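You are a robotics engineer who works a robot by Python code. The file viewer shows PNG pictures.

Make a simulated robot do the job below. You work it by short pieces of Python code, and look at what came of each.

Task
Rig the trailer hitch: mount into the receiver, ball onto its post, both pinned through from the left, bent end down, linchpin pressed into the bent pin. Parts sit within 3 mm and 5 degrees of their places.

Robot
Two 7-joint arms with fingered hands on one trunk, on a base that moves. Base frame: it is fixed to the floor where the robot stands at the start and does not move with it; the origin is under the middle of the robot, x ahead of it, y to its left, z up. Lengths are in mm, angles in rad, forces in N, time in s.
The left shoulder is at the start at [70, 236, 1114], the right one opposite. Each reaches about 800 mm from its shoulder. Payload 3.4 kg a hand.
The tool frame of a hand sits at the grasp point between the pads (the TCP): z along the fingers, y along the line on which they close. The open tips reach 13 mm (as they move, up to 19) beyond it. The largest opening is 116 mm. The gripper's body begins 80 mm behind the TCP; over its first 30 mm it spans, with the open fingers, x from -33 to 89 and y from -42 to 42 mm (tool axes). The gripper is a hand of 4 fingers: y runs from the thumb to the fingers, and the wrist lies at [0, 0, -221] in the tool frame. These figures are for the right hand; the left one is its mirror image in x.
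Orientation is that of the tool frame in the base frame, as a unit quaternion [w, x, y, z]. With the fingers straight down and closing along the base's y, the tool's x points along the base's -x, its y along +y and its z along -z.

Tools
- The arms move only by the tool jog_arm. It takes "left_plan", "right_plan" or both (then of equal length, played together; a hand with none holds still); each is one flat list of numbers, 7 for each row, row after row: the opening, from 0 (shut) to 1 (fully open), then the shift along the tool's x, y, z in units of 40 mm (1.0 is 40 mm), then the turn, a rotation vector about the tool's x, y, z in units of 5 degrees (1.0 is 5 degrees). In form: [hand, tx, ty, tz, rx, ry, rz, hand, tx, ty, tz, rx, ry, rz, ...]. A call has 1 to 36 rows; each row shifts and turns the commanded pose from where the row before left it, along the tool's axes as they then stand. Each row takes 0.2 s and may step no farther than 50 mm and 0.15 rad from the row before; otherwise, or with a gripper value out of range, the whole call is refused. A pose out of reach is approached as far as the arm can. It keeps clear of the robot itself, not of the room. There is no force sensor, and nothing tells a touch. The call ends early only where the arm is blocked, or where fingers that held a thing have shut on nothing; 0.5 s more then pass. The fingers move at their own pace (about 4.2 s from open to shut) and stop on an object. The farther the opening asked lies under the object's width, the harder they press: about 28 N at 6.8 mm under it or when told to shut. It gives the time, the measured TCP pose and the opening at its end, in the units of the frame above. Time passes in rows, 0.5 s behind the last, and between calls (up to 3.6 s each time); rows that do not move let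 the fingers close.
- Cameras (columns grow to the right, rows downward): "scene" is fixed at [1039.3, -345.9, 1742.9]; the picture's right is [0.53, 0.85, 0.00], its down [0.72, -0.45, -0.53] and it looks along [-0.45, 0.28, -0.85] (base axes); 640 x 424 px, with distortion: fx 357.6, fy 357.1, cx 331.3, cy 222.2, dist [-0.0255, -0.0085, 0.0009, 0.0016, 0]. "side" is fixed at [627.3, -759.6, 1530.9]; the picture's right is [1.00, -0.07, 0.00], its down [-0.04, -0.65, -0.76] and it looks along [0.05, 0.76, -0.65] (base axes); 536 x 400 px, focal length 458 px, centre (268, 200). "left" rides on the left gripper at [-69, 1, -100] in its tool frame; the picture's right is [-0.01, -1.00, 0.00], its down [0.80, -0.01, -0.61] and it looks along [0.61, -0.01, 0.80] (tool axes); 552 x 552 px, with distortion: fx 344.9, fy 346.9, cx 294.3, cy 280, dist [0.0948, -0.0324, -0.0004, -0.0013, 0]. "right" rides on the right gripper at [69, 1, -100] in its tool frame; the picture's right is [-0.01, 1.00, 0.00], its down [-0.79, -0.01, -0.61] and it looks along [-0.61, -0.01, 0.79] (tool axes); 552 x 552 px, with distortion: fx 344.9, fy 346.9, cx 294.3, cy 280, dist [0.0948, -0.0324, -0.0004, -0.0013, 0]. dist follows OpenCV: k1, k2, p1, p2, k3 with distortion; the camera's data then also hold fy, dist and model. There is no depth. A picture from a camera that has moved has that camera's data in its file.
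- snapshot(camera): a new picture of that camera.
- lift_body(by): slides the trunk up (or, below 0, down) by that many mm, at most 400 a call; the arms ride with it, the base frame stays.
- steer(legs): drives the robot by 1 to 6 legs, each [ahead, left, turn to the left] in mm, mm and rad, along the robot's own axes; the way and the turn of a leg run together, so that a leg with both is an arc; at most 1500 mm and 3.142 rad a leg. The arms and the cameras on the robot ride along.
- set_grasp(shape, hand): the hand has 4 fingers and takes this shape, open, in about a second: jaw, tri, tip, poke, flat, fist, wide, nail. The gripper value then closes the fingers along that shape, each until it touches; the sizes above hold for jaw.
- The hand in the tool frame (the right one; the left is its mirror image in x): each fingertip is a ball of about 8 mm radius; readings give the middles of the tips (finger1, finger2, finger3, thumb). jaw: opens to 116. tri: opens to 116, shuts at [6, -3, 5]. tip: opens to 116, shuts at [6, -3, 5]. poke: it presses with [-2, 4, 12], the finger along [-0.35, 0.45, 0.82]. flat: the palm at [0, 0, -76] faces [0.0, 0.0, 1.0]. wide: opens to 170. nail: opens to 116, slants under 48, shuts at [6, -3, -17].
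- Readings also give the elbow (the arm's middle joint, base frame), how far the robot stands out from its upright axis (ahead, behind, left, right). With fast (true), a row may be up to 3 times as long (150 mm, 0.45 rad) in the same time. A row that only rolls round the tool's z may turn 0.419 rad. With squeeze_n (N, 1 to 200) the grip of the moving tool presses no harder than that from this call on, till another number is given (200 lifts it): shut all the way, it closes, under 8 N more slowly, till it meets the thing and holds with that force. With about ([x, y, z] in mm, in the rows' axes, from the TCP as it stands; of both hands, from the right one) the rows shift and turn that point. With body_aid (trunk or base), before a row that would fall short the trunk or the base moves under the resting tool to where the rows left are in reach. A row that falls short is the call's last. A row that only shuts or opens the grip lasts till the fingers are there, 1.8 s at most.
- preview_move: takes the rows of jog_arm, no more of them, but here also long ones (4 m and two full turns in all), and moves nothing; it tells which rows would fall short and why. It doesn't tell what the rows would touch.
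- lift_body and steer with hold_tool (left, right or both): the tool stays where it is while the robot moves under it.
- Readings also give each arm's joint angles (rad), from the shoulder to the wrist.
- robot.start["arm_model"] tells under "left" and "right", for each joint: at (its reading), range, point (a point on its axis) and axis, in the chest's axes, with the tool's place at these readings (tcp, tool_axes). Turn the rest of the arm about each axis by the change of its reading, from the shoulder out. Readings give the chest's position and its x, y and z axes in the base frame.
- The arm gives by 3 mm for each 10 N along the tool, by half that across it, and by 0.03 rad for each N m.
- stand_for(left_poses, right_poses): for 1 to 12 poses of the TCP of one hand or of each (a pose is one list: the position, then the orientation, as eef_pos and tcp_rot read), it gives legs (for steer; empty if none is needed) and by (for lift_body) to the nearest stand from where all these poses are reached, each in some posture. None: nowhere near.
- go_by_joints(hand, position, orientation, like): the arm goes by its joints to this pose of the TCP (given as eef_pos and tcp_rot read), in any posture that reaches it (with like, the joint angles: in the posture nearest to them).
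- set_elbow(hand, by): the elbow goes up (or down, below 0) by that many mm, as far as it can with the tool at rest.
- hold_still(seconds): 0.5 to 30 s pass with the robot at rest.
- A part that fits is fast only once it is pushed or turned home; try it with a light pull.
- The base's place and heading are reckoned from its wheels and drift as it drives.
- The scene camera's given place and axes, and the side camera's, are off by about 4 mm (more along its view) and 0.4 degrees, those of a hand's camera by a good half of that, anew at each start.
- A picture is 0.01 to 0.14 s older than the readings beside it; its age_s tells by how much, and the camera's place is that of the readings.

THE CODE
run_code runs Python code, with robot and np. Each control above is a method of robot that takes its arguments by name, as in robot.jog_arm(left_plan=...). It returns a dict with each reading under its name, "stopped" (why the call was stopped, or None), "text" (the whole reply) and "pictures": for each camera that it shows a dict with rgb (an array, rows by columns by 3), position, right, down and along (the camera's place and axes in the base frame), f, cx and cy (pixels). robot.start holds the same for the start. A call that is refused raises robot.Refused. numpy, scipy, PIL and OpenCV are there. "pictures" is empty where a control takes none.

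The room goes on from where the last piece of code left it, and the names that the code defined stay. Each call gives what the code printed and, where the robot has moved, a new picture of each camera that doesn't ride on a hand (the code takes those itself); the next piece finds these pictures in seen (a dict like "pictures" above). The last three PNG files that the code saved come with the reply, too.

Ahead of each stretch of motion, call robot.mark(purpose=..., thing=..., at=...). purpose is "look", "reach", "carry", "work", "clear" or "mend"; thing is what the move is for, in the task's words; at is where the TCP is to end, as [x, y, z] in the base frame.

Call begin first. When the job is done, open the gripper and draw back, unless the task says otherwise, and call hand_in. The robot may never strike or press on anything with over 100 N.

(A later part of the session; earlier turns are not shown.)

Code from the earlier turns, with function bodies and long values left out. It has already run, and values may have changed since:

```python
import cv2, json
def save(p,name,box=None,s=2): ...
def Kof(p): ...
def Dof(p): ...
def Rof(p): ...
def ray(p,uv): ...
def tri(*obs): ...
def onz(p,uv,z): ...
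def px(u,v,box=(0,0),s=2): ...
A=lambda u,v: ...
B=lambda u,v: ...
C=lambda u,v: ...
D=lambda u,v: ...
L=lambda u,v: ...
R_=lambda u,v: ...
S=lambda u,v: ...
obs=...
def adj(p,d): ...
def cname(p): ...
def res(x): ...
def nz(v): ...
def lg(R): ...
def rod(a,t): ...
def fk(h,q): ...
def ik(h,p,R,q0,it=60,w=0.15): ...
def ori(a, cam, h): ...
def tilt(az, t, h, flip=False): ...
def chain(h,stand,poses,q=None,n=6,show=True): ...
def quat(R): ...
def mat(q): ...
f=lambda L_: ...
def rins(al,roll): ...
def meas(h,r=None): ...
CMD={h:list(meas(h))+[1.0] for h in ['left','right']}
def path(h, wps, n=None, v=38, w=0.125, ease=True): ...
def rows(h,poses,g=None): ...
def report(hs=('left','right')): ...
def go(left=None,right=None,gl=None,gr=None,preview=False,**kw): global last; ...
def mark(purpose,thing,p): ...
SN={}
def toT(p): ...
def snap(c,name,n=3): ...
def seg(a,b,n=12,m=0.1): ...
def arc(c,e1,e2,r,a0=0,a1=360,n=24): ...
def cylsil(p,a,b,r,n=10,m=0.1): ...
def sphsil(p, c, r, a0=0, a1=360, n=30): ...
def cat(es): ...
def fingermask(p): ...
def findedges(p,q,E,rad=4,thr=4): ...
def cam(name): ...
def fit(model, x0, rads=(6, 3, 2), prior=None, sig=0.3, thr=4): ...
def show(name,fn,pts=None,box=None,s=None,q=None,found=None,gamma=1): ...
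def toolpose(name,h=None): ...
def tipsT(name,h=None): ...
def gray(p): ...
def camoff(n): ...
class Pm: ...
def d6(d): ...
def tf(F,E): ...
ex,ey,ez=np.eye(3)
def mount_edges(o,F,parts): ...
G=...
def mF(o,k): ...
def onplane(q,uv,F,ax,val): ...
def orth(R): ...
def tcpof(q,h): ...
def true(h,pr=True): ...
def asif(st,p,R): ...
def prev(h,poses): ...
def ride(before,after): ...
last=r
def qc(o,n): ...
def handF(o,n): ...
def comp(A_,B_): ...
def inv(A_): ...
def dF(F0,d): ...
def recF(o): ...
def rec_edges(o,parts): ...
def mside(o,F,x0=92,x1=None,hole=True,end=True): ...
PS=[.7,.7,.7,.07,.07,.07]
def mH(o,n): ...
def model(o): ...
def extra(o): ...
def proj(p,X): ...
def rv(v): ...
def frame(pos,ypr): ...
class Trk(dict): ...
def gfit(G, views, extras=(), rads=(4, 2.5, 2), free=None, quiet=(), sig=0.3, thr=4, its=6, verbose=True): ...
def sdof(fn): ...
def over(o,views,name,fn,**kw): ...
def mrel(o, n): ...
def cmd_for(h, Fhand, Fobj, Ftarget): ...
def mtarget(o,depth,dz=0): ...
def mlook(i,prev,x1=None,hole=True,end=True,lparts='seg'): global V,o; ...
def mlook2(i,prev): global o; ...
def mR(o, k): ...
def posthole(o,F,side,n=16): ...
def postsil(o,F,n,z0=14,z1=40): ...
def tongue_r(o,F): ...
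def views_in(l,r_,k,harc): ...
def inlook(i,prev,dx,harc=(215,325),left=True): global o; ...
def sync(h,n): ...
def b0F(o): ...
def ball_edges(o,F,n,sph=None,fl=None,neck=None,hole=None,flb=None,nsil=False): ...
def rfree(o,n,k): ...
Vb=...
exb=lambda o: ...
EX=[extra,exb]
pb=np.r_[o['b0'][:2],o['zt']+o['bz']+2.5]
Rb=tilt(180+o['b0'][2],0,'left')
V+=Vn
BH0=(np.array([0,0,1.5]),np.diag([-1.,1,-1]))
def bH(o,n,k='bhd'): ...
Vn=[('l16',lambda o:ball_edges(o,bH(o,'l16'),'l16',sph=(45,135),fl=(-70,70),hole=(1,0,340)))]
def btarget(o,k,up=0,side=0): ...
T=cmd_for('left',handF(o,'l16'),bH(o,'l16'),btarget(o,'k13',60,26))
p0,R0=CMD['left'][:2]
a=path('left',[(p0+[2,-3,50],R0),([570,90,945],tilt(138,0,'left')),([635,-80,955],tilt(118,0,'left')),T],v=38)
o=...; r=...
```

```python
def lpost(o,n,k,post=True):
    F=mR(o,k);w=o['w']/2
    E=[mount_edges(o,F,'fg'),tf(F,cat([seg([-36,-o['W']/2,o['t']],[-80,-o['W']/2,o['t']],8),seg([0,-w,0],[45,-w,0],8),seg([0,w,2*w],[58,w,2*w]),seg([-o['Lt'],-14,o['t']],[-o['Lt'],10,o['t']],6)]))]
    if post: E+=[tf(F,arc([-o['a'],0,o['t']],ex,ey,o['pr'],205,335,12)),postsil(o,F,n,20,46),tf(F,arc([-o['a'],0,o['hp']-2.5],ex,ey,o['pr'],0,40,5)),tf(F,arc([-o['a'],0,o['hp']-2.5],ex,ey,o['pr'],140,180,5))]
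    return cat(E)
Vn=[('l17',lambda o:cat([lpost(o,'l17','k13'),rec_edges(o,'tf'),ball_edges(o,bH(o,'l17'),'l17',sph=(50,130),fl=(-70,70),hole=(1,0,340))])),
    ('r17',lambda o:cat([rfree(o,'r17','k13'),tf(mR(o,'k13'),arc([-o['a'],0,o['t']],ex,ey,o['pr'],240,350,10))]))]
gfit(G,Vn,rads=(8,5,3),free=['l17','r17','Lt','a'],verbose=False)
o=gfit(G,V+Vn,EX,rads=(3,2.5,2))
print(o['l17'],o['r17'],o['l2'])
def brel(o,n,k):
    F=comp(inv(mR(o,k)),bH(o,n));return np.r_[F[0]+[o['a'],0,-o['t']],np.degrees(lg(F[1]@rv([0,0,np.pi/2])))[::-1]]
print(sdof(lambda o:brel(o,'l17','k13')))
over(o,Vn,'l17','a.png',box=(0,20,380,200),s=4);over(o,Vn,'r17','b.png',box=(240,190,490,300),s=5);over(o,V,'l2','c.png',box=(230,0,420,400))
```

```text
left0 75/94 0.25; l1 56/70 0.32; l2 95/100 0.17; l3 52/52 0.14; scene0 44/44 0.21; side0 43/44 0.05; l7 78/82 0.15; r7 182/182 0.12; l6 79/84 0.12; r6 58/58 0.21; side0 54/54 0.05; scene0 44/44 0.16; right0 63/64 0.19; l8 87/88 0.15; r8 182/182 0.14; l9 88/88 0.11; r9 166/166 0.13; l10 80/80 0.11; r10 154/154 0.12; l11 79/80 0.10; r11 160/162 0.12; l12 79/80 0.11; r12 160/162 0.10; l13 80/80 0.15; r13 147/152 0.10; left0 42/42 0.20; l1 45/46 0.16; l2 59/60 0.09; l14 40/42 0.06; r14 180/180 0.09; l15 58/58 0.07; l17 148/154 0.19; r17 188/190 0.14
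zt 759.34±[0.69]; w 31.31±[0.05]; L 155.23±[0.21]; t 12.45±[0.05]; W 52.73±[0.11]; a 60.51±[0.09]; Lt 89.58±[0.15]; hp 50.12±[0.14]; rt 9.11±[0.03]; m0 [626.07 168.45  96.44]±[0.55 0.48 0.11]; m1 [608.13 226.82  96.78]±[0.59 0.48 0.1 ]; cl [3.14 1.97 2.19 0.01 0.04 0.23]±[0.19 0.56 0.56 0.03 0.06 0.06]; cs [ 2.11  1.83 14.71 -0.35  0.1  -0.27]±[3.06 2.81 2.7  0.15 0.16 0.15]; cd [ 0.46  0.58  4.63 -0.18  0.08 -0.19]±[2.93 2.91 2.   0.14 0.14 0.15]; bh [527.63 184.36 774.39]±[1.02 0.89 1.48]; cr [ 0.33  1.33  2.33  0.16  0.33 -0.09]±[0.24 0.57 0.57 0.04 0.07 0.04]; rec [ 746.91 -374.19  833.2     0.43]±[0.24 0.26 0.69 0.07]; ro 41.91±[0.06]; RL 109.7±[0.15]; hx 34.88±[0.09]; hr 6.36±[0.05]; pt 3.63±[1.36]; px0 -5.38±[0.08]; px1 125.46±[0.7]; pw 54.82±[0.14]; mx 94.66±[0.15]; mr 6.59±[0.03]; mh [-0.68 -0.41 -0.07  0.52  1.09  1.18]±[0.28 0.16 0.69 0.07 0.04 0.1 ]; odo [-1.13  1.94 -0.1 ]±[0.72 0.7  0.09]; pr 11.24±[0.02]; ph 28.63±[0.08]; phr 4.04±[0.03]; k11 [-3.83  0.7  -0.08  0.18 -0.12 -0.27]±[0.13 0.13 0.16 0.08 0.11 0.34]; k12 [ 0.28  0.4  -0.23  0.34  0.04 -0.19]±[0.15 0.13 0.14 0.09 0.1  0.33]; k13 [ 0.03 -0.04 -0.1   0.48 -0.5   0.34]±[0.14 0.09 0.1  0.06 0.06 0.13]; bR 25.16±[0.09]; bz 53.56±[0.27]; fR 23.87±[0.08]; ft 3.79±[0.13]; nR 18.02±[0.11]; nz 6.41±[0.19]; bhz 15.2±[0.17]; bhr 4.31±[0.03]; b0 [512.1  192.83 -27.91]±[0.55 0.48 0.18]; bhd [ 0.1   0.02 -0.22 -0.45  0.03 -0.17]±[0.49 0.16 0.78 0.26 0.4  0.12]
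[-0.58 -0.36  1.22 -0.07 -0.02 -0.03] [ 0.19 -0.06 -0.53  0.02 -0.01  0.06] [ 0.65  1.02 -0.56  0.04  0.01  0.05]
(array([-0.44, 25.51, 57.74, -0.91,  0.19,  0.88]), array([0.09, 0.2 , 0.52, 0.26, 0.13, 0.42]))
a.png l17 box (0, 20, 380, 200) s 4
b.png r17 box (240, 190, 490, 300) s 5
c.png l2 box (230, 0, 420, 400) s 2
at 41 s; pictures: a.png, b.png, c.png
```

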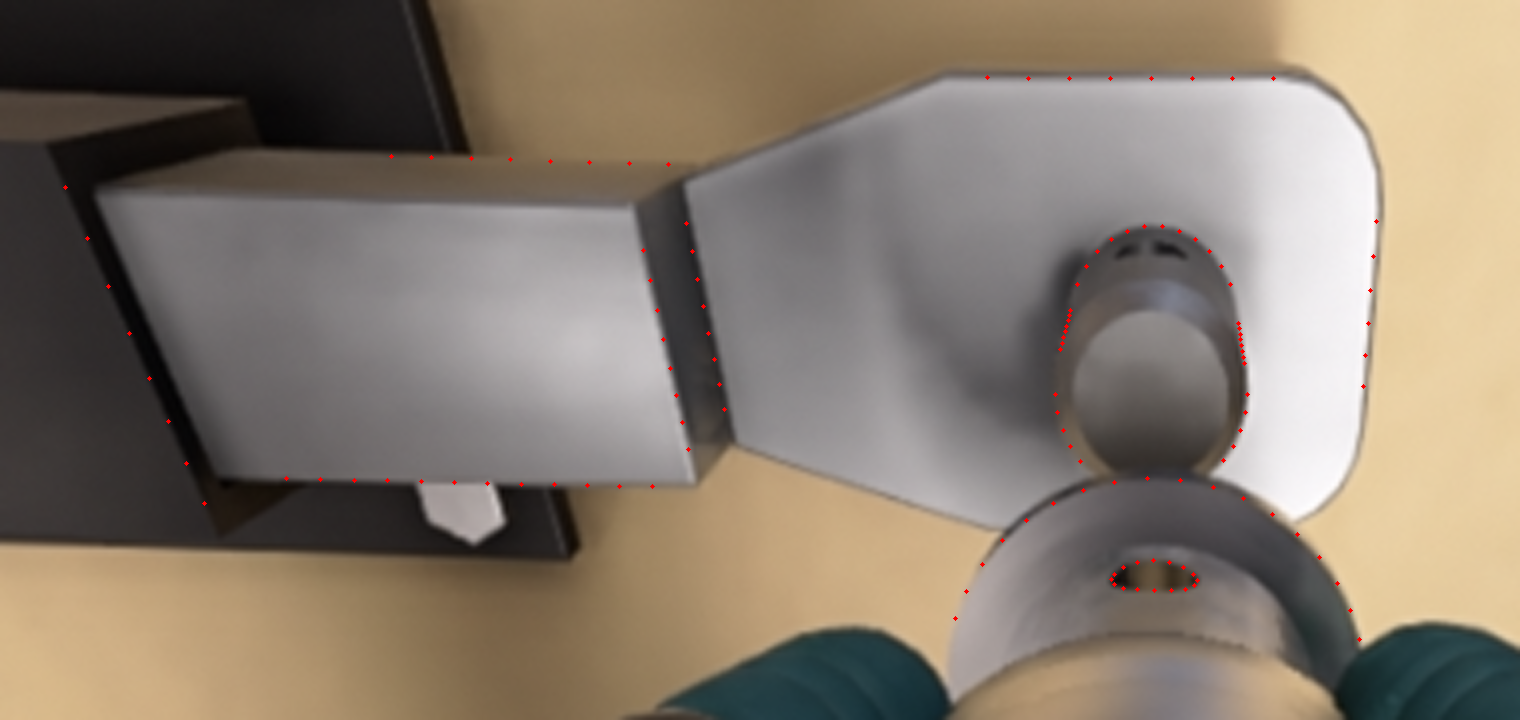

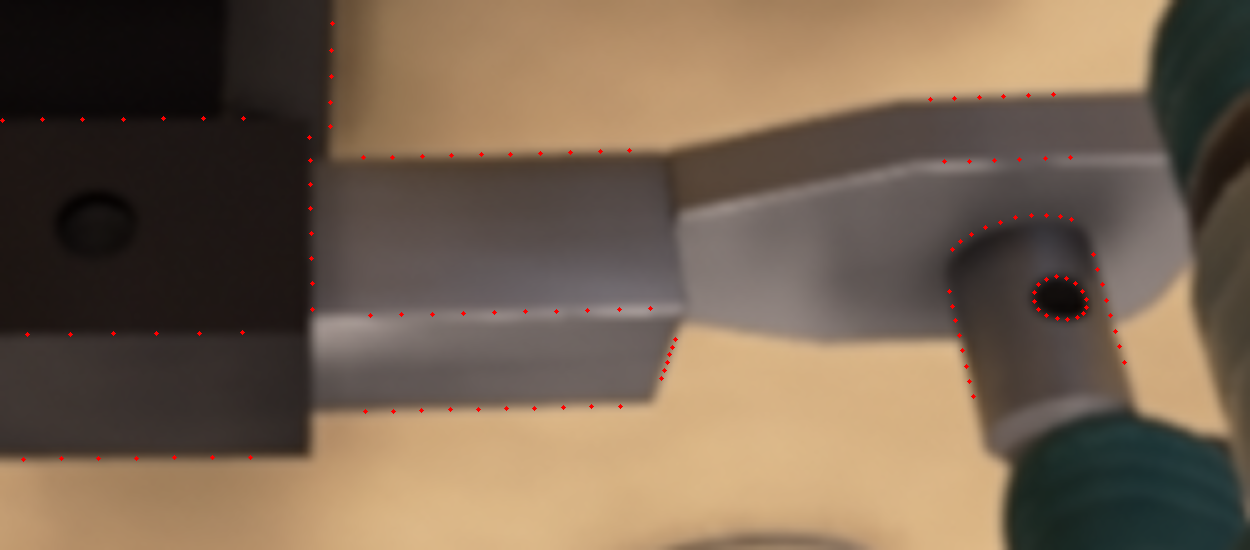

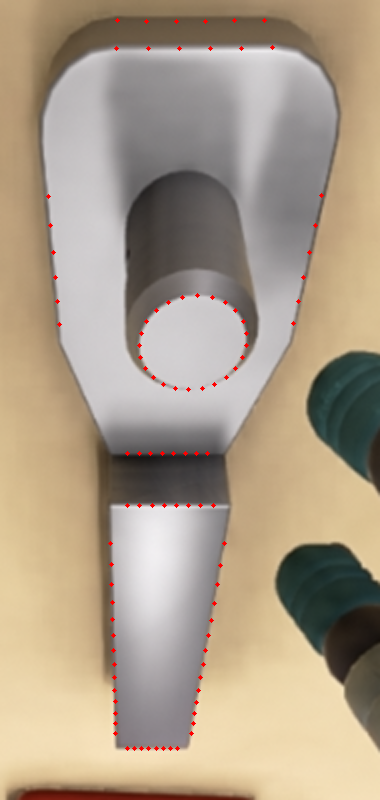

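```python
V+=Vn
T=cmd_for('left',handF(o,'l17'),bH(o,'l17'),btarget(o,'k13',42))
r=go(left=path('left',[T],n=3));true('left')
def blook(i,prev,k='k13',rpost=True,rball=None):
    global o
    l,r_='l%d'%i,'r%d'%i;snap('left',l);snap('right',r_,n=6)
    for n in [l,r_]: G.add(n,np.zeros(6),PS)
    G.v[r_]=G.v['r%d'%prev].copy()
    def rf(o):
        w=o['w']/2;F=mR(o,k);E=[rec_edges(o,'tr tl br tb fr kr pr0 pf1 pb1'),mside(o,F,0,56,False,False),tf(F,seg([0,-w,2*w],[0,w,2*w],6,.3)),tongue_r(o,F)]
        if rpost: E+=[postsil(o,F,r_),posthole(o,F,-1)]
        if rball: E+=[ball_edges(o,bH(o,l),r_,**rball)]
        return cat(E)
    Vn=[(l,lambda o:cat([lpost(o,l,k,False),ball_edges(o,bH(o,l),l,sph=(50,130),fl=(-70,70),hole=(1,0,340))])),(r_,rf)]
    gfit(G,Vn,rads=(8,5,3),free=[l,r_],verbose=False)
    o=gfit(G,V+Vn,EX,rads=(2.5,2),verbose=False);print(sdof(lambda o:brel(o,l,k)),o[l],o[r_]);return Vn
Vn=blook(18,17)
over(o,Vn,'l18','a.png',box=(0,20,400,240),s=3)
show('r18','b.png',ball_edges(o,bH(o,'l18'),'r18',fl=(-120,120),flb=(-90,90),hole=(1,0,340))[0],q=qc(o,'r18'),box=(380,200,520,330),gamma=.7,s=7)
```

```text
left at [ 625.37 -377.05  925.9 ] off [-0.85 -1.   -2.13] rot off deg [ 0.4  -0.13 -0.18] w 32.7 q [ 1.6   0.07 -1.78  1.82 -1.61  1.37 -1.33] elbow [ 652.  -81. 1211.]
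t 42.4 stopped None chest [ 304.33 -297.67 1209.5 ]
left true [ 624.07 -376.79  925.07] off [-2.15 -0.75 -2.96] [ 0.62  0.02 -0.29]
(array([-0.93, -0.13, 42.15,  0.23, -0.08,  0.35]), array([0.11, 0.19, 0.47, 0.19, 0.12, 0.33])) [-0.69  0.09 -0.8  -0.02 -0.02 -0.09] [ 0.24 -0.13 -0.56  0.01 -0.    0.06]
a.png l18 box (0, 20, 400, 240) s 3
b.png r18 box (380, 200, 520, 330) s 7
at 42 s; pictures: scene, side, a.png, b.png
```

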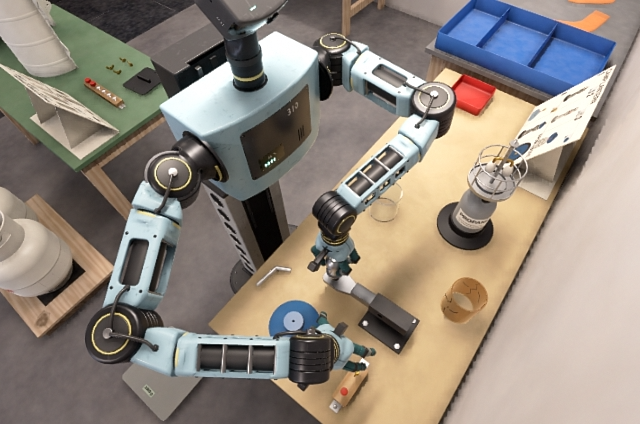

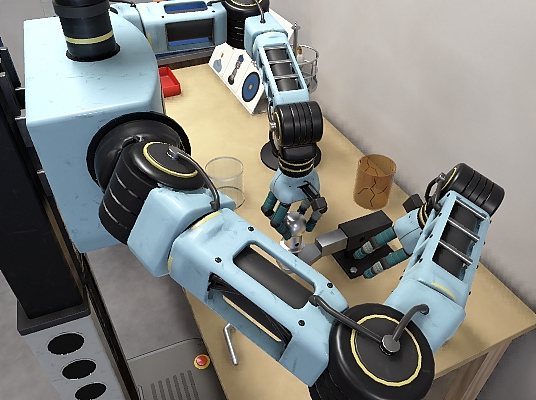

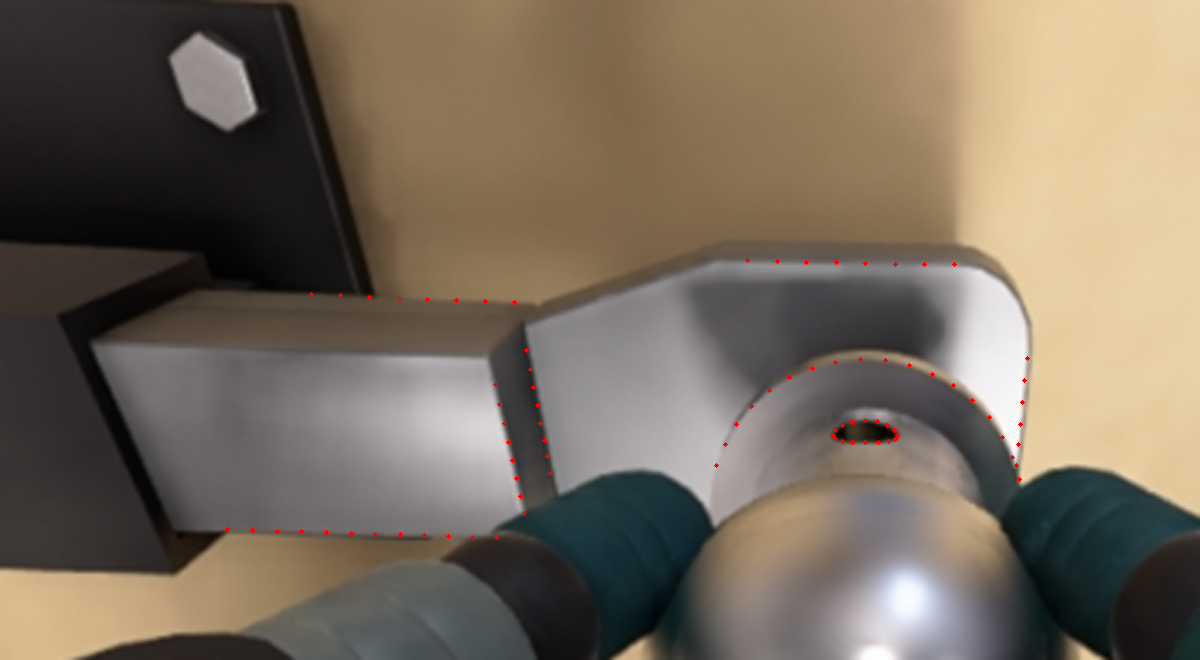

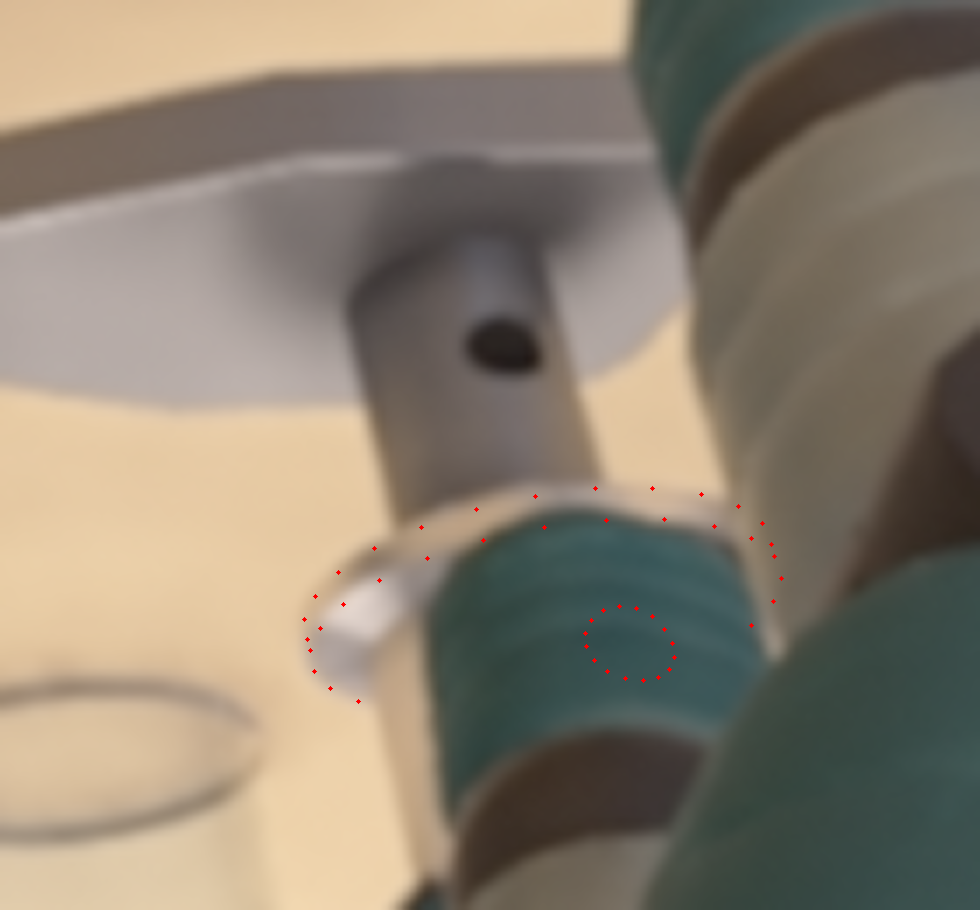

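```python
V+=Vn
f=lambda up:cmd_for('left',handF(o,'l18'),bH(o,'l18'),btarget(o,'k13',up))
a=[f(u) for u in (40,37,33,28,21,14,8,5)]
r=go(left=a);true('left')
G.add('k19',o['k13'],[1,.5,.4,.5,.3,.5])
Vn=blook(19,18,k='k19',rpost=False);print(o['k19'])
over(o,Vn,'l19','a.png',box=(0,60,400,280),s=3)
show('r19','b.png',ball_edges(o,bH(o,'l19'),'r19',fl=(-120,120),flb=(-90,90),hole=(1,0,340))[0],q=qc(o,'r19'),box=(380,190,520,300),gamma=.7,s=7)
```

```text
left at [ 626.53 -376.52  888.7 ] off [-0.98 -1.18 -2.18] rot off deg [ 0.04 -0.01 -0.12] w 32.7 q [ 1.54  0.07 -1.85  1.79 -1.68  1.3  -1.34] elbow [ 652.  -83. 1191.]
t 44.7 stopped None chest [ 304.13 -297.92 1209.5 ]
left true [ 626.19 -374.65  887.31] off [-1.32  0.69 -3.58] [0.16 0.07 0.08]
(array([ 0.71, -0.36,  5.01,  0.3 ,  0.1 , -0.42]), array([0.1 , 0.16, 0.46, 0.17, 0.17, 0.36])) [-0.43 -0.1  -1.18  0.02 -0.05 -0.01] [ 0.22 -0.2  -0.34 -0.   -0.    0.01]
[-0.03  0.64 -0.64  0.51 -0.48  0.07]
a.png l19 box (0, 60, 400, 280) s 3
b.png r19 box (380, 190, 520, 300) s 7
at 45 s; pictures: scene, side, a.png, b.png
```

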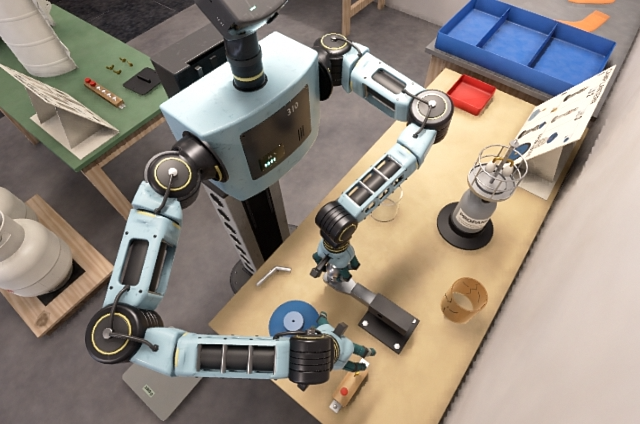

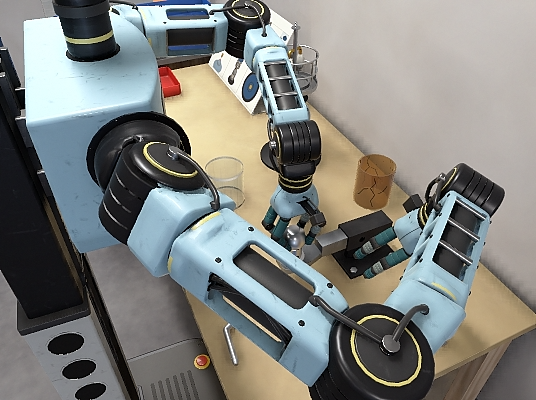

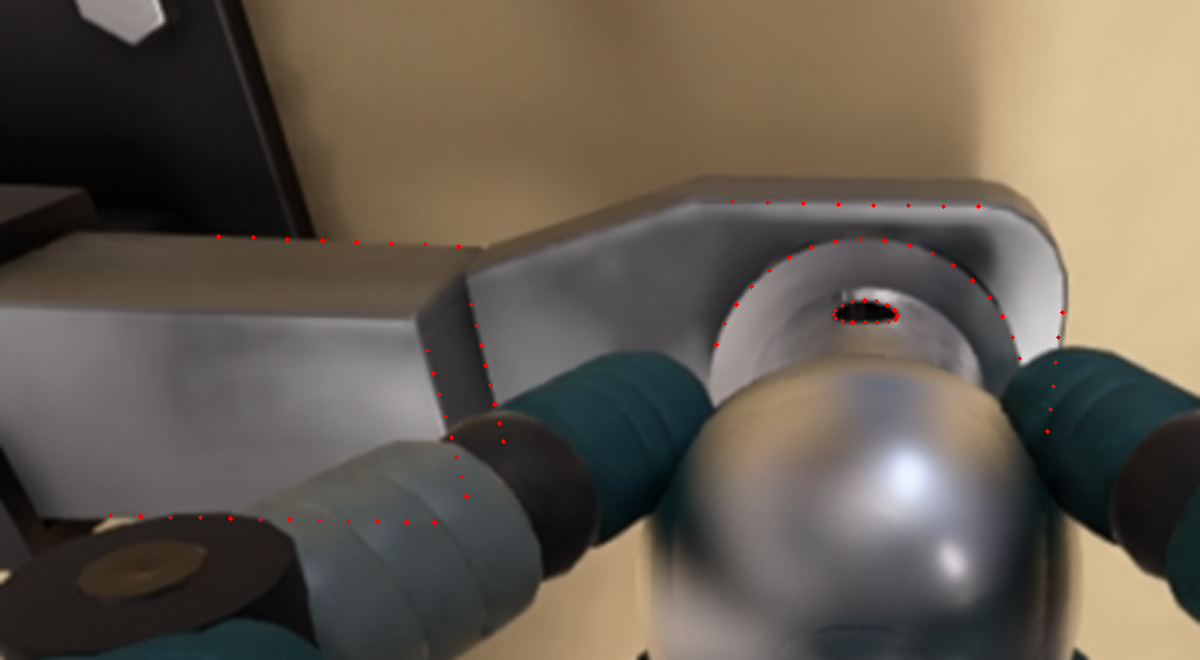

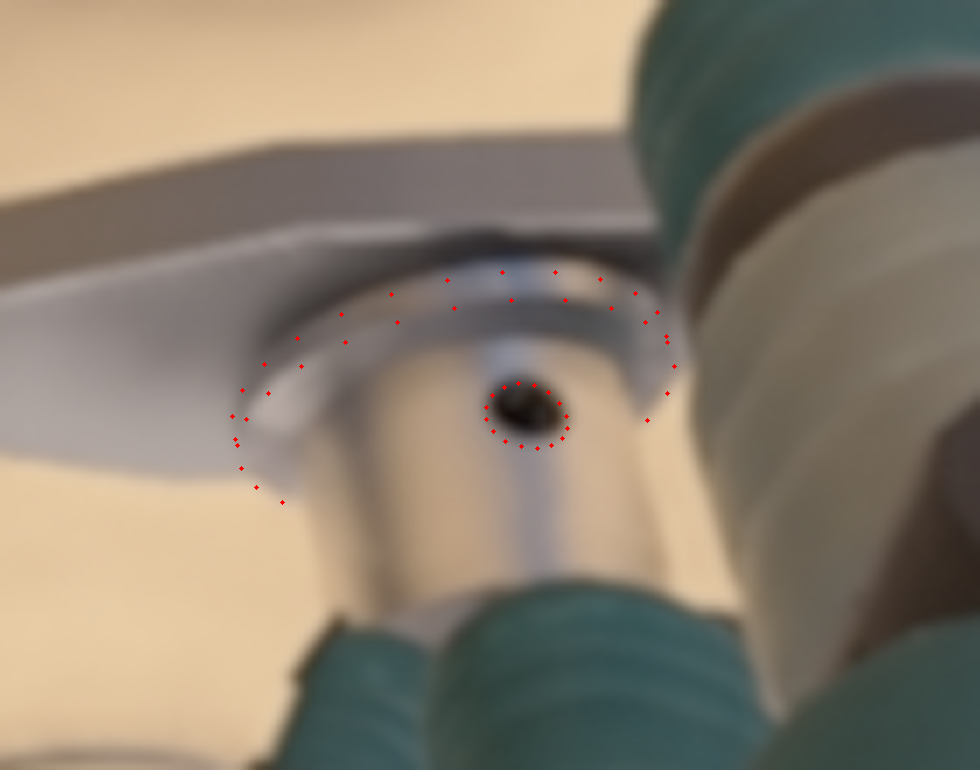

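```python
mark('work','ball',CMD['left'][0]+[0,0,-5])
r=go(left=path('left',[(CMD['left'][0]+[-0.5,0,-4.8],CMD['left'][1])],n=2,ease=False));true('left')
G.add('k20',o['k19'],[1,.5,.4,.5,.3,.5],o['k13'])
Vn=blook(20,19,k='k20',rpost=False,rball=dict(hole=(1,0,340)));print(o['k20'],o['bhd'],o['bhz'],o['ph']-o['t'])
over(o,Vn,'l20','a.png',box=(0,60,400,340),s=3)
show('r20','b.png',ball_edges(o,bH(o,'l20'),'r20',fl=(-120,120),flb=(-90,90),hole=(1,0,340))[0],q=qc(o,'r20'),box=(380,190,520,300),gamma=.7,s=7)
```

```text
left at [ 626.09 -377.11  885.6 ] off [-0.92 -1.76 -0.48] rot off deg [ 0.2  -0.04 -0.28] w 32.7 q [ 1.53  0.07 -1.86  1.79 -1.69  1.29 -1.33] elbow [ 655.  -84. 1192.]
t 45.8 stopped None chest [ 304.04 -297.88 1209.6 ]
left true [ 625.51 -377.6   884.67] off [-1.5  -2.26 -1.42] [ 0.13 -0.09 -0.04]
(array([ 0.59, -0.18,  1.08, -0.15, -0.42,  0.19]), array([0.11, 0.13, 0.28, 0.17, 0.15, 0.36])) [-0.91  0.79 -0.05 -0.03 -0.07 -0.05] [ 0.19 -0.16 -0.39 -0.    0.01  0.02]
[ 0.16  0.32 -0.41  0.84 -0.24 -0.48] [ 0.08  0.07 -0.15 -0.17  0.04 -0.08] 15.106546309158489 16.183946604309767
a.png l20 box (0, 60, 400, 340) s 3
b.png r20 box (380, 190, 520, 300) s 7
at 46 s; pictures: scene, side, a.png, b.png
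```

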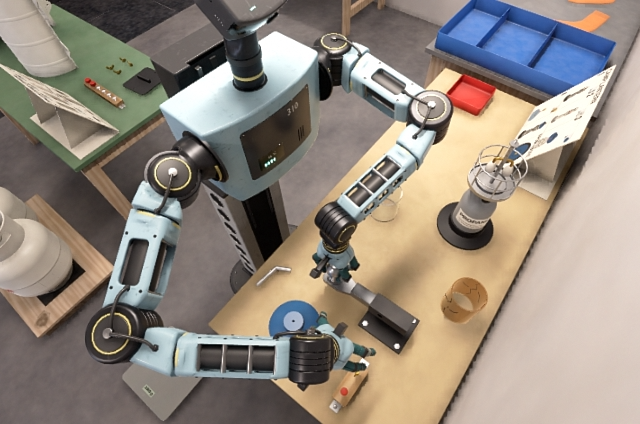

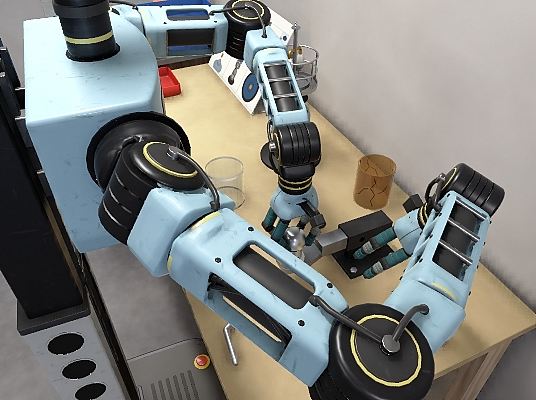

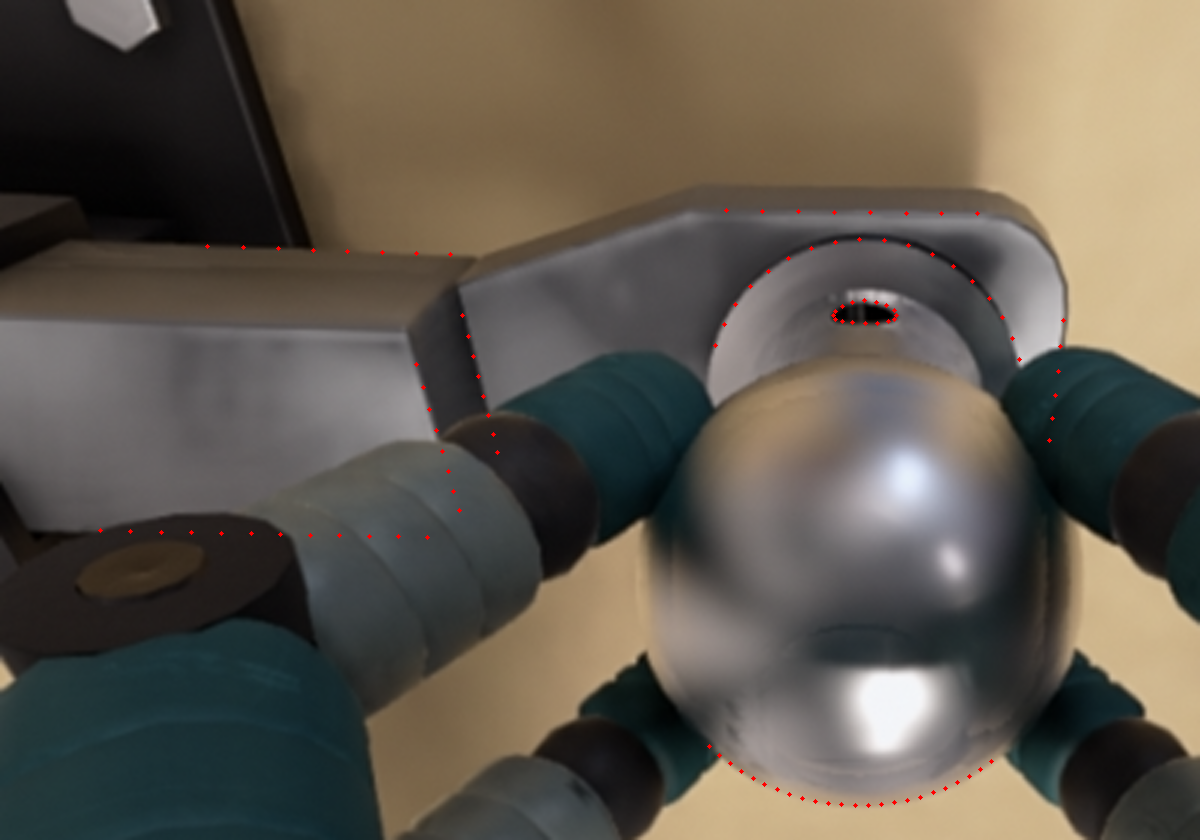

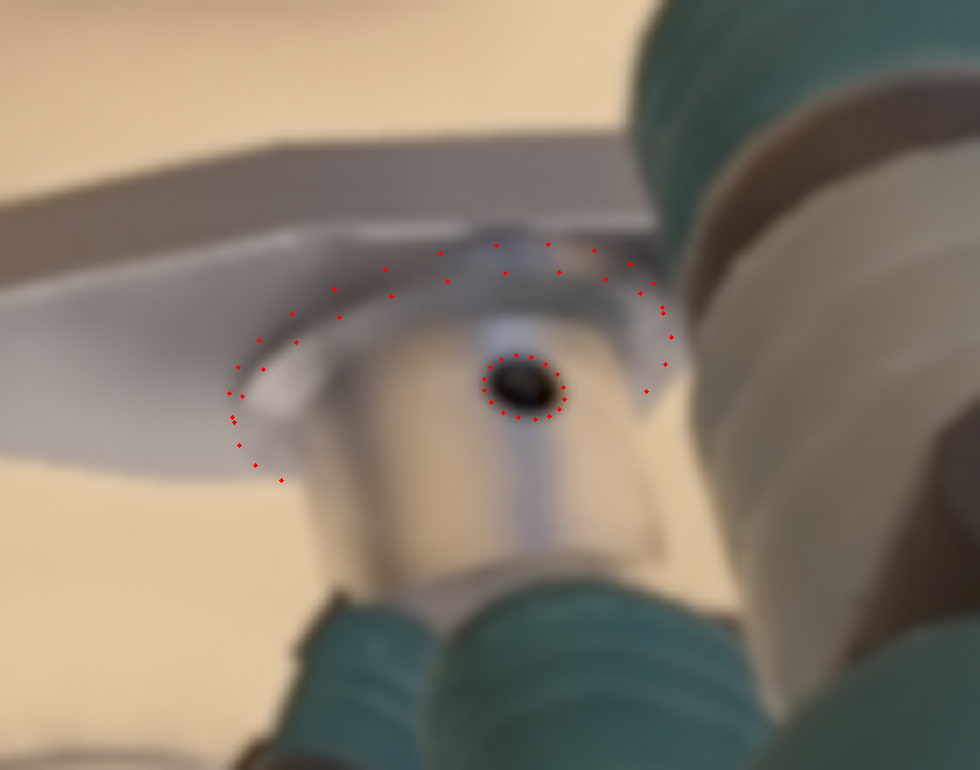

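```python
def l20f(o,n='l20',k='k20'):
    F=mR(o,k);w=o['w']/2
    return cat([tf(F,cat([seg([-36,-o['W']/2,o['t']],[-80,-o['W']/2,o['t']],8),seg([-36,-o['W']/2,0],[-80,-o['W']/2,0],8),seg([0,-w,0],[45,-w,0],8),seg([0,-w,2*w],[0,0,2*w],5),seg([0,-w,o['t']],[0,0,o['t']],5),seg([-o['Lt'],-14,o['t']],[-o['Lt'],-6,o['t']],3)])),ball_edges(o,bH(o,n,'bhd2'),n,sph=(50,130),fl=(-70,70),hole=(1,0,340))])
def r20f(o,n='r20',k='k20'):
    w=o['w']/2;F=mR(o,k)
    return cat([rec_edges(o,'tr tl br tb fr kr pr0 pf1 pb1'),mside(o,F,0,56,False,False),tf(F,seg([0,-w,2*w],[0,w,2*w],6,.3)),tongue_r(o,F),ball_edges(o,bH(o,'l20','bhd2'),n,hole=(1,0,340))])
G.add('bhd2',o['bhd'],[.5,.5,.5,1,.7,.7])
Vn=[('l20',l20f),('r20',r20f)]
o=gfit(G,V+Vn,EX,rads=(2.5,2),verbose=False);print(sdof(lambda o:brel(o,'l20','k20')),o['k20'],o['k13'],o['bhd2'])
def holes(o,Fb,k):
    F=comp(inv(mR(o,k)),Fb);return np.array([F[0]+F[1]@[s*o['nR'],0,o['bhz']]+[o['a'],0,-o['ph']] for s in (1,-1)])
print(sdof(lambda o:holes(o,bH(o,'l20','bhd2'),'k20')))
save(np.vstack([SN['r17']['rgb'][205:275,240:400],SN['r20']['rgb'][205:275,240:400]]),'a.png',s=7)
print(cv2.phaseCorrelate(gray(SN['r17'])[200:290,230:310],gray(SN['r20'])[200:290,230:310]),cv2.phaseCorrelate(gray(SN['r17'])[210:280,340:400],gray(SN['r20'])[210:280,340:400]))
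```

```text
(array([ 0.41, -0.11,  1.1 , -0.23, -0.15,  1.13]), array([0.1 , 0.13, 0.36, 0.19, 0.16, 0.37])) [ 0.22  0.34 -0.14  0.95 -0.4  -1.39] [ 0.02 -0.02 -0.25  0.51 -0.42  0.39] [ 0.09  0.07 -0.1  -0.06  0.05  0.14]
(array([  0.53, -18.34,  -0.14,   0.64,  17.69,   0.56]), array([0.11, 0.13, 0.21, 0.14, 0.22, 0.32]))
((-0.05944478383829477, 0.1471615631713732), 0.9348956056435903) ((-0.10180555708119954, 0.09444979909061857), 0.9264093176082329)
at 46 s; pictures: a.png
```

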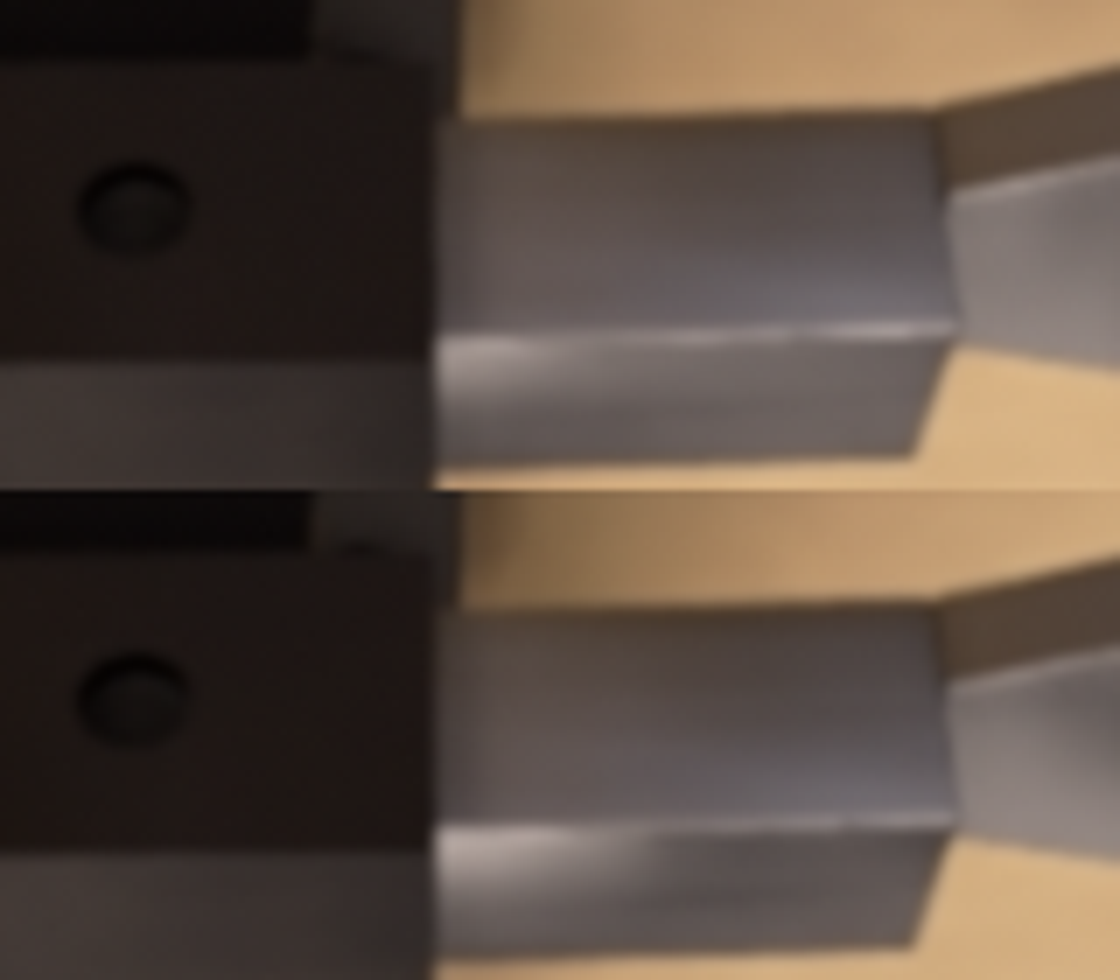

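```python
V+=Vn
def retri(k):
    mp={'scene':'scene0','side':'side0','left':'left0','right':'right0'}
    return tri(*[(qc(o,mp[cname(p)]),uv) for p,uv in obs[k]])
XN={}
for k in ['pintip','pinbend','pinend','red','redbase','linchhead','caphole','glasstop','screwL','screwR']:
    XN[k],e=retri(k);print(k,XN[k],e)
sync('left','l20');sync('right','r20')
stand=(300.5,-297.5,1210,-2.3)
qL=np.array(last['left_joint angles']);qR=np.array(last['right_joint angles'])
chain('left',stand,[('up',[627,-376,935],tilt(90,0,'left')),('obs',[660,-275,905],tilt(-8,20,'left'))],q=qL)
for az in (10,35,60):
  chain('right',stand,[('via',[640,-470,900],tilt(150,8,'right')),('pre',[497,-417,840],tilt(210,0,'right')),('bent',[497,-417,772],tilt(210,0,'right')),('via',[640,-460,930],tilt(214,0,'right')),('bins0',[821,-243,840],tilt(217,0,'right')),('crank',[782,-310,815],tilt(270,0,'right')),('via',[780,-480,930],tilt(230,-10,'right')),('red',[826,-599,840],tilt(az,60,'right',True)),('via',[750,-480,930],tilt(230,-10,'right')),('rins0',[627,-280,836],tilt(-90,30,'right')),('rins1',[627,-330,836],tilt(-90,30,'right'))][0 if az==10 else 5:None if az==10 else 8],q=qR if az==10 else np.array([1.2,.2,-1.4,1.2,-2,1.5,-2.1]))
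```

```text
pintip [ 446.03 -511.68  761.63] [2.27 0.61 1.97]
pinbend [ 455.85 -436.91  759.65] [1.82 0.88 1.5 ]
pinend [ 494.28 -415.39  762.36] [0.72 0.79 0.18]
red [ 813.04 -590.8   829.18] [0.58 0.58]
redbase [ 813.75 -592.52  781.61] [0.19 0.19]
linchhead [ 812.2  -535.48  810.05] [0.54 0.3  0.44]
caphole [ 605.52 -532.17  796.53] [0.71 0.36 0.81]
glasstop [594.48 -71.54 856.09] [0.42 0.42]
screwL [ 813.08 -500.1   760.46] [1.14 2.8  2.26]
screwR [ 813.51 -624.82  760.54] [1.24 1.24]
left up         err 0.0 (way 0.0) margin 0.49 j2 [ 1.61  0.09 -1.77  1.82 -1.58  1.38 -1.38] elbow [ 655.  -78. 1215.] wrist [ 627. -376. 1157.]
left obs        err 0.0 (way 0.0) margin 0.26 j4 [ 1.93  0.28 -2.19  2.25 -2.    1.06 -2.73] elbow [ 641.  -22. 1289.] wrist [ 585. -264. 1113.]
right via        err 0.0 (way 0.0) margin 0.35 j4 [ 1.07  0.96 -1.35  2.17 -1.77  1.55  0.09] elbow [ 515. -750. 1130.] wrist [ 667. -485. 1119.]
right pre        err 2.2 (way 2.2) margin 0.00 j4 [ 0.96  0.8  -1.78  2.51 -2.34  1.56 -0.37] elbow [ 524. -720. 1085.] wrist [ 498. -417. 1061.]
right bent       err 0.0 (way 0.0) margin 0.18 j4 [ 0.91  0.76 -1.92  2.33 -2.49  1.39 -0.39] elbow [ 520. -711. 1070.] wrist [ 497. -417.  994.]
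right via        err 0.0 (way 0.0) margin 0.23 j4 [ 1.34  0.93 -1.55  2.28 -1.78  1.54 -0.85] elbow [ 535. -746. 1168.] wrist [ 640. -460. 1152.]
right bins0      err 0.0 (way 0.0) margin 0.16 j2 [ 1.25 -0.24 -1.58  0.66 -1.81  1.37 -1.33] elbow [ 611. -454. 1129.] wrist [ 821. -243. 1062.]
right crank      err 0.0 (way 0.0) margin 0.54 j2 [ 1.24  0.14 -1.68  1.21 -1.83  1.32 -2.06] elbow [ 620. -555. 1119.] wrist [ 782. -310. 1037.]
right via        err 0.0 (way 0.0) margin 0.66 j6 [ 1.35  0.86 -1.49  1.82 -1.74  1.34 -1.52] elbow [ 549. -733. 1169.] wrist [ 755. -509. 1148.]
right red        err 0.0 (way 31.6) margin 0.17 j5 [-0.2   0.61 -0.14  1.87 -2.7   0.5  -1.44] elbow [ 339. -688.  982.] wrist [ 637. -632.  951.]
right via        err 0.0 (way 0.0) margin 0.32 j6 [ 0.77  0.77 -0.83  1.96 -2.04  1.69 -1.57] elbow [ 516. -718. 1072.] wrist [ 725. -509. 1148.]
right rins0      err 0.0 (way 0.0) margin 0.16 j2 [ 1.32 -0.24 -1.94  1.34 -1.73  1.75 -1.52] elbow [ 613. -454. 1136.] wrist [ 627. -169. 1028.]
right rins1      err 0.0 (way 0.0) margin 0.30 j2 [ 1.43 -0.1  -2.02  1.56 -1.66  1.65 -1.47] elbow [ 629. -494. 1160.] wrist [ 627. -219. 1028.]
right crank      err 0.0 (way 0.0) margin 0.54 j2 [ 1.1   0.13 -1.46  1.21 -2.02  1.44 -2.1 ] elbow [ 607. -555. 1088.] wrist [ 782. -310. 1037.]
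right via        err 0.0 (way 0.0) margin 0.51 j6 [ 1.09  0.82 -1.18  1.82 -1.88  1.5  -1.56] elbow [ 542. -726. 1125.] wrist [ 755. -509. 1148.]
right red        err 0.0 (way 0.0) margin 0.32 j7 [ 0.15  1.09 -0.63  1.63 -1.13  0.31 -2.68] elbow [ 397. -772. 1074.] wrist [ 669. -709.  951.]
right crank      err 0.0 (way 0.0) margin 0.54 j2 [ 1.1   0.13 -1.46  1.21 -2.02  1.44 -2.1 ] elbow [ 607. -555. 1088.] wrist [ 782. -310. 1037.]
right via        err 0.0 (way 0.0) margin 0.51 j6 [ 1.09  0.82 -1.18  1.82 -1.88  1.5  -1.56] elbow [ 542. -726. 1125.] wrist [ 755. -509. 1148.]
right red        err 13.6 (way 13.6) margin 0.00 j7 [ 0.25  0.68 -0.17  1.22 -1.39  1.17 -3.  ] elbow [ 436. -708. 1009.] wrist [ 730. -765.  951.]
at 46 s; pictures: none, as the robot has not moved
```

```python
mark('clear','ball',[660,-275,905])
T=(CMD['left'][0]+[-0.55,0,0],CMD['left'][1])
r=go(left=[T,T,T],gl=[0,0.55,0.55]);true('left')
snap('left','l21');snap('right','r21',6)
for n in ['l21','r21']: G.add(n,G.v[n[0]+'20'],PS,np.zeros(6))
G.add('k21',o['k13'],[.5,.4,.3,.4,.2,.4]);G.add('bs',[0.2,0,1.1,0],[.7,.7,.4,2],[0,0,1.1,0])
def bS(o,k='k21',b='bs'): return comp(mR(o,k),frame([-o['a']+o[b][0],o[b][1],o['t']+o[b][2]],[o[b][3]-90,0,0]))
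def l21f(o,n='l21',k='k21'):
    F=mR(o,k);w=o['w']/2
    return cat([tf(F,cat([seg([-36,-o['W']/2,o['t']],[-80,-o['W']/2,o['t']],8),seg([-36,-o['W']/2,0],[-80,-o['W']/2,0],8),seg([0,-w,0],[45,-w,0],8),seg([0,-w,2*w],[0,0,2*w],5),seg([0,-w,o['t']],[0,-3,o['t']],5),seg([-o['Lt'],-14,o['t']],[-o['Lt'],4,o['t']],6)])),ball_edges(o,bS(o),n,sph=(30,150),fl=(-70,70),hole=(1,0,340))])
def r21f(o,n='r21',k='k21'):
    w=o['w']/2;F=mR(o,k)
    return cat([rec_edges(o,'tr tl br tb fr kr pr0 pf1 pb1'),mside(o,F,0,56,False,False),tf(F,seg([0,-w,2*w],[0,w,2*w],6,.3)),tongue_r(o,F),ball_edges(o,bS(o),n,hole=(1,0,340))])
Vn=[('l21',l21f),('r21',r21f)]
gfit(G,Vn,rads=(7,4,3),free=['l21','r21'],verbose=False)
o=gfit(G,V+Vn,EX,rads=(2.5,2),verbose=False);print(o['k21'],o['bs'],sdof(lambda o:holes(o,bS(o),'k21')))
over(o,Vn,'l21','a.png',box=(0,60,460,360),s=3)
sync('left','l21');sync('right','r21')
p0,R0=CMD['left'][:2]
aL=path('left',[(p0+[0,0,48],R0),([635,-310,945],tilt(70,5,'left')),([660,-268,910],tilt(-8,20,'left'))],n=22)
dpin=nz((XN['pinend']-XN['pinbend'])*[1,1,0]);azp=np.degrees(np.arctan2(dpin[1],dpin[0]));pp=XN['pinbend']+dpin*49;pp[2]=772;print(azp,pp)
aR=path('right',[([640,-500,905],tilt(145,10,'right')),(pp+[25,-22,75],tilt(195,2,'right')),(pp+[0,0,55],tilt(180+azp,0,'right'))],n=22)
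go(left=aL,right=aR,preview=True);
```

```text
left at [ 625.12 -376.85  883.1 ] off [-0.85  0.24 -2.15] rot off deg [-0.03  0.2  -0.07] w 63.7 q [ 1.53  0.07 -1.86  1.79 -1.69  1.29 -1.34] elbow [ 653.  -82. 1190.]
t 47.4 stopped None chest [ 303.7  -297.64 1209.5 ]
left true [ 625.24 -376.86  882.51] off [-0.73  0.24 -2.74] [-0.    0.31 -0.01]
[ 0.05  0.09 -0.15  0.72 -0.48 -0.61] [0.88 0.01 0.88 0.14] (array([  0.92, -18.07,  -0.1 ,   0.83,  18.1 ,  -0.1 ]), array([0.1 , 0.1 , 0.18, 0.15, 0.18, 0.18]))
a.png l21 box (0, 60, 460, 360) s 3
29.251732669457223 [ 498.61 -412.97  772.  ]
22 rows: every row is in reach
left fingertips at the last pose, as now bent (base frame): [[705.0, -60.0, 899.0], [740.0, -52.0, 912.0], [722.0, 26.0, 913.0], [688.0, 19.0, 899.0]]
right fingertips at the last pose, as now bent (base frame): [[675.0, -237.0, 822.0], [651.0, -267.0, 822.0], [550.0, -182.0, 821.0], [574.0, -153.0, 821.0]]
at 47 s; pictures: scene, side, a.png
```

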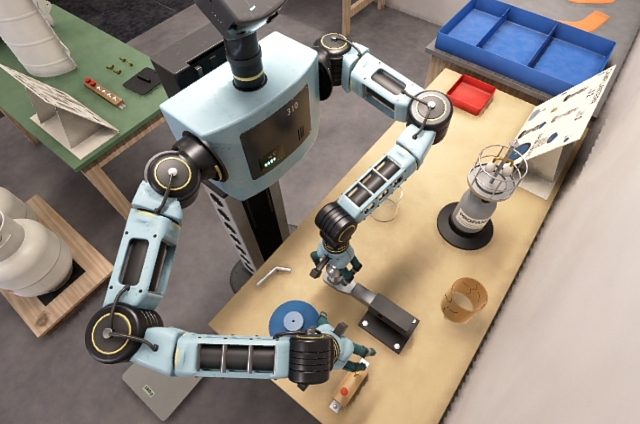

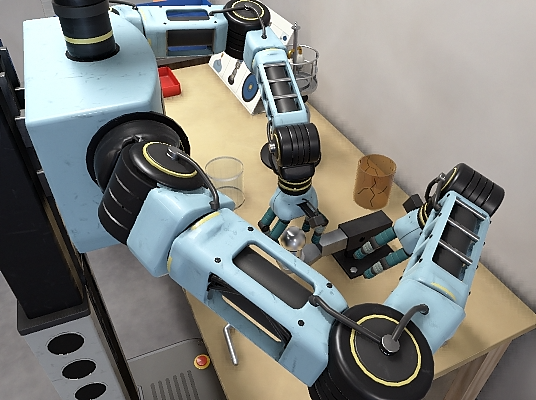

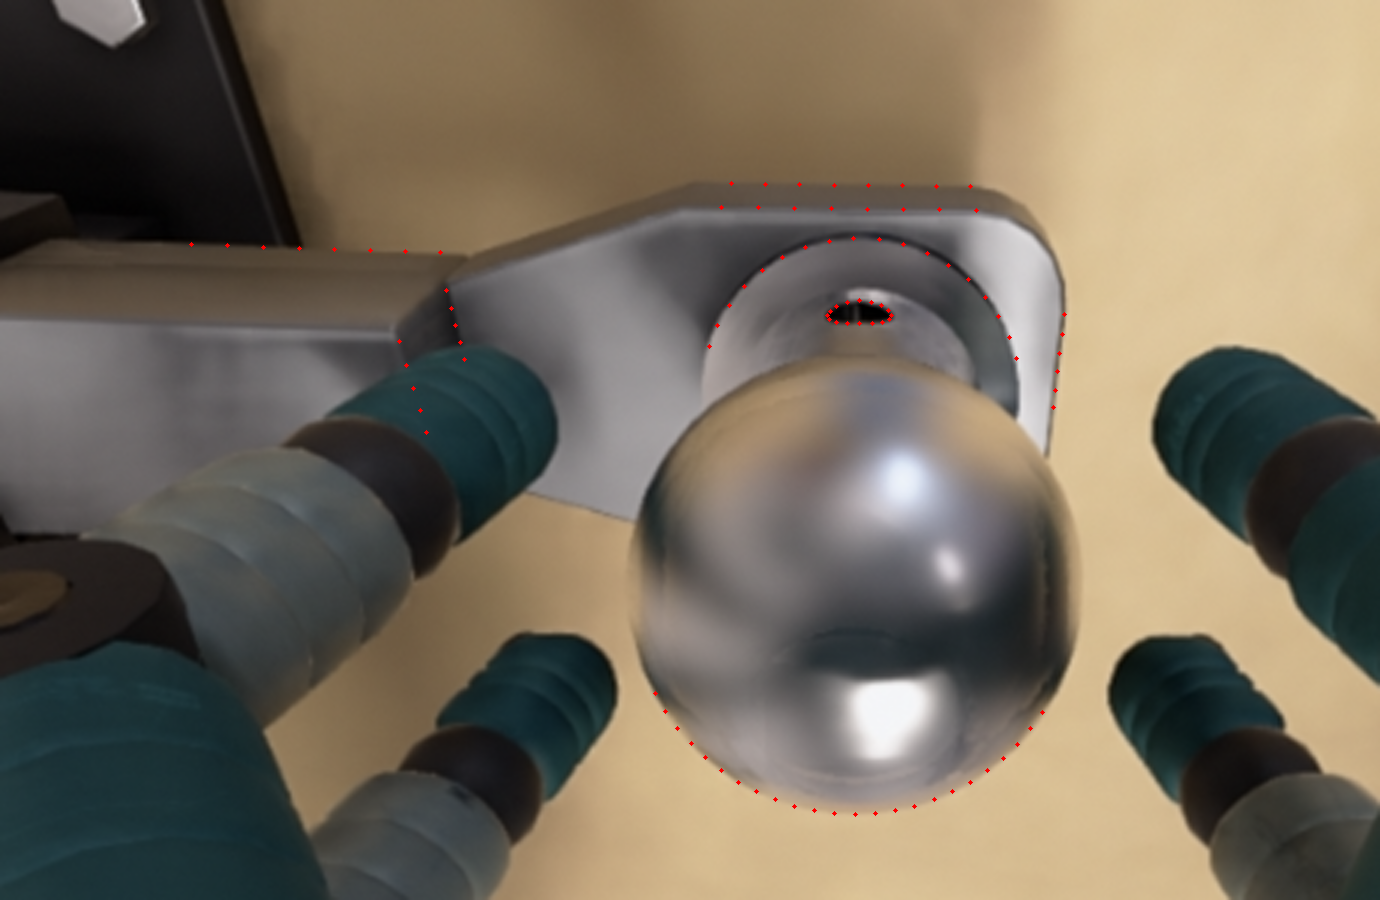

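```python
V+=Vn
mark('reach','bent pin',pp)
r=go(left=aL,right=aR,gl=[0.55]*6+list(np.linspace(0.58,0.85,10)),gr=list(np.linspace(0.97,0.75,8)));true('left');true('right')
snap('left','l22');snap('right','r22',6);save(SN['l22'],'a.png');save(SN['r22'],'b.png')
```

```text
left at [ 661.2  -268.07  909.3 ] off [ 1.2  -0.07 -0.7 ] rot off deg [ 0.02  0.18 -0.09] w 99.9 q [ 1.76  0.41 -2.07  2.27 -2.07  1.23 -2.83] elbow [ 640.   12. 1249.]
right at [ 498.19 -414.74  826.5 ] off [-0.41 -1.77 -0.5 ] rot off deg [0.11 0.12 0.11] w 86.3 q [ 0.88  0.8  -1.75  2.47 -2.4   1.56 -0.39] elbow [ 512. -717. 1074.]
t 53.2 stopped None chest [ 303.02 -297.17 1212.8 ]
left true [ 659.46 -266.77  910.16] off [-0.54  1.23  0.16] [ 0.19  0.18 -0.04]
right true [ 498.93 -412.05  827.45] off [0.32 0.92 0.45] [-0.17  0.05 -0.01]
at 53 s; pictures: scene, side, a.png, b.png
```

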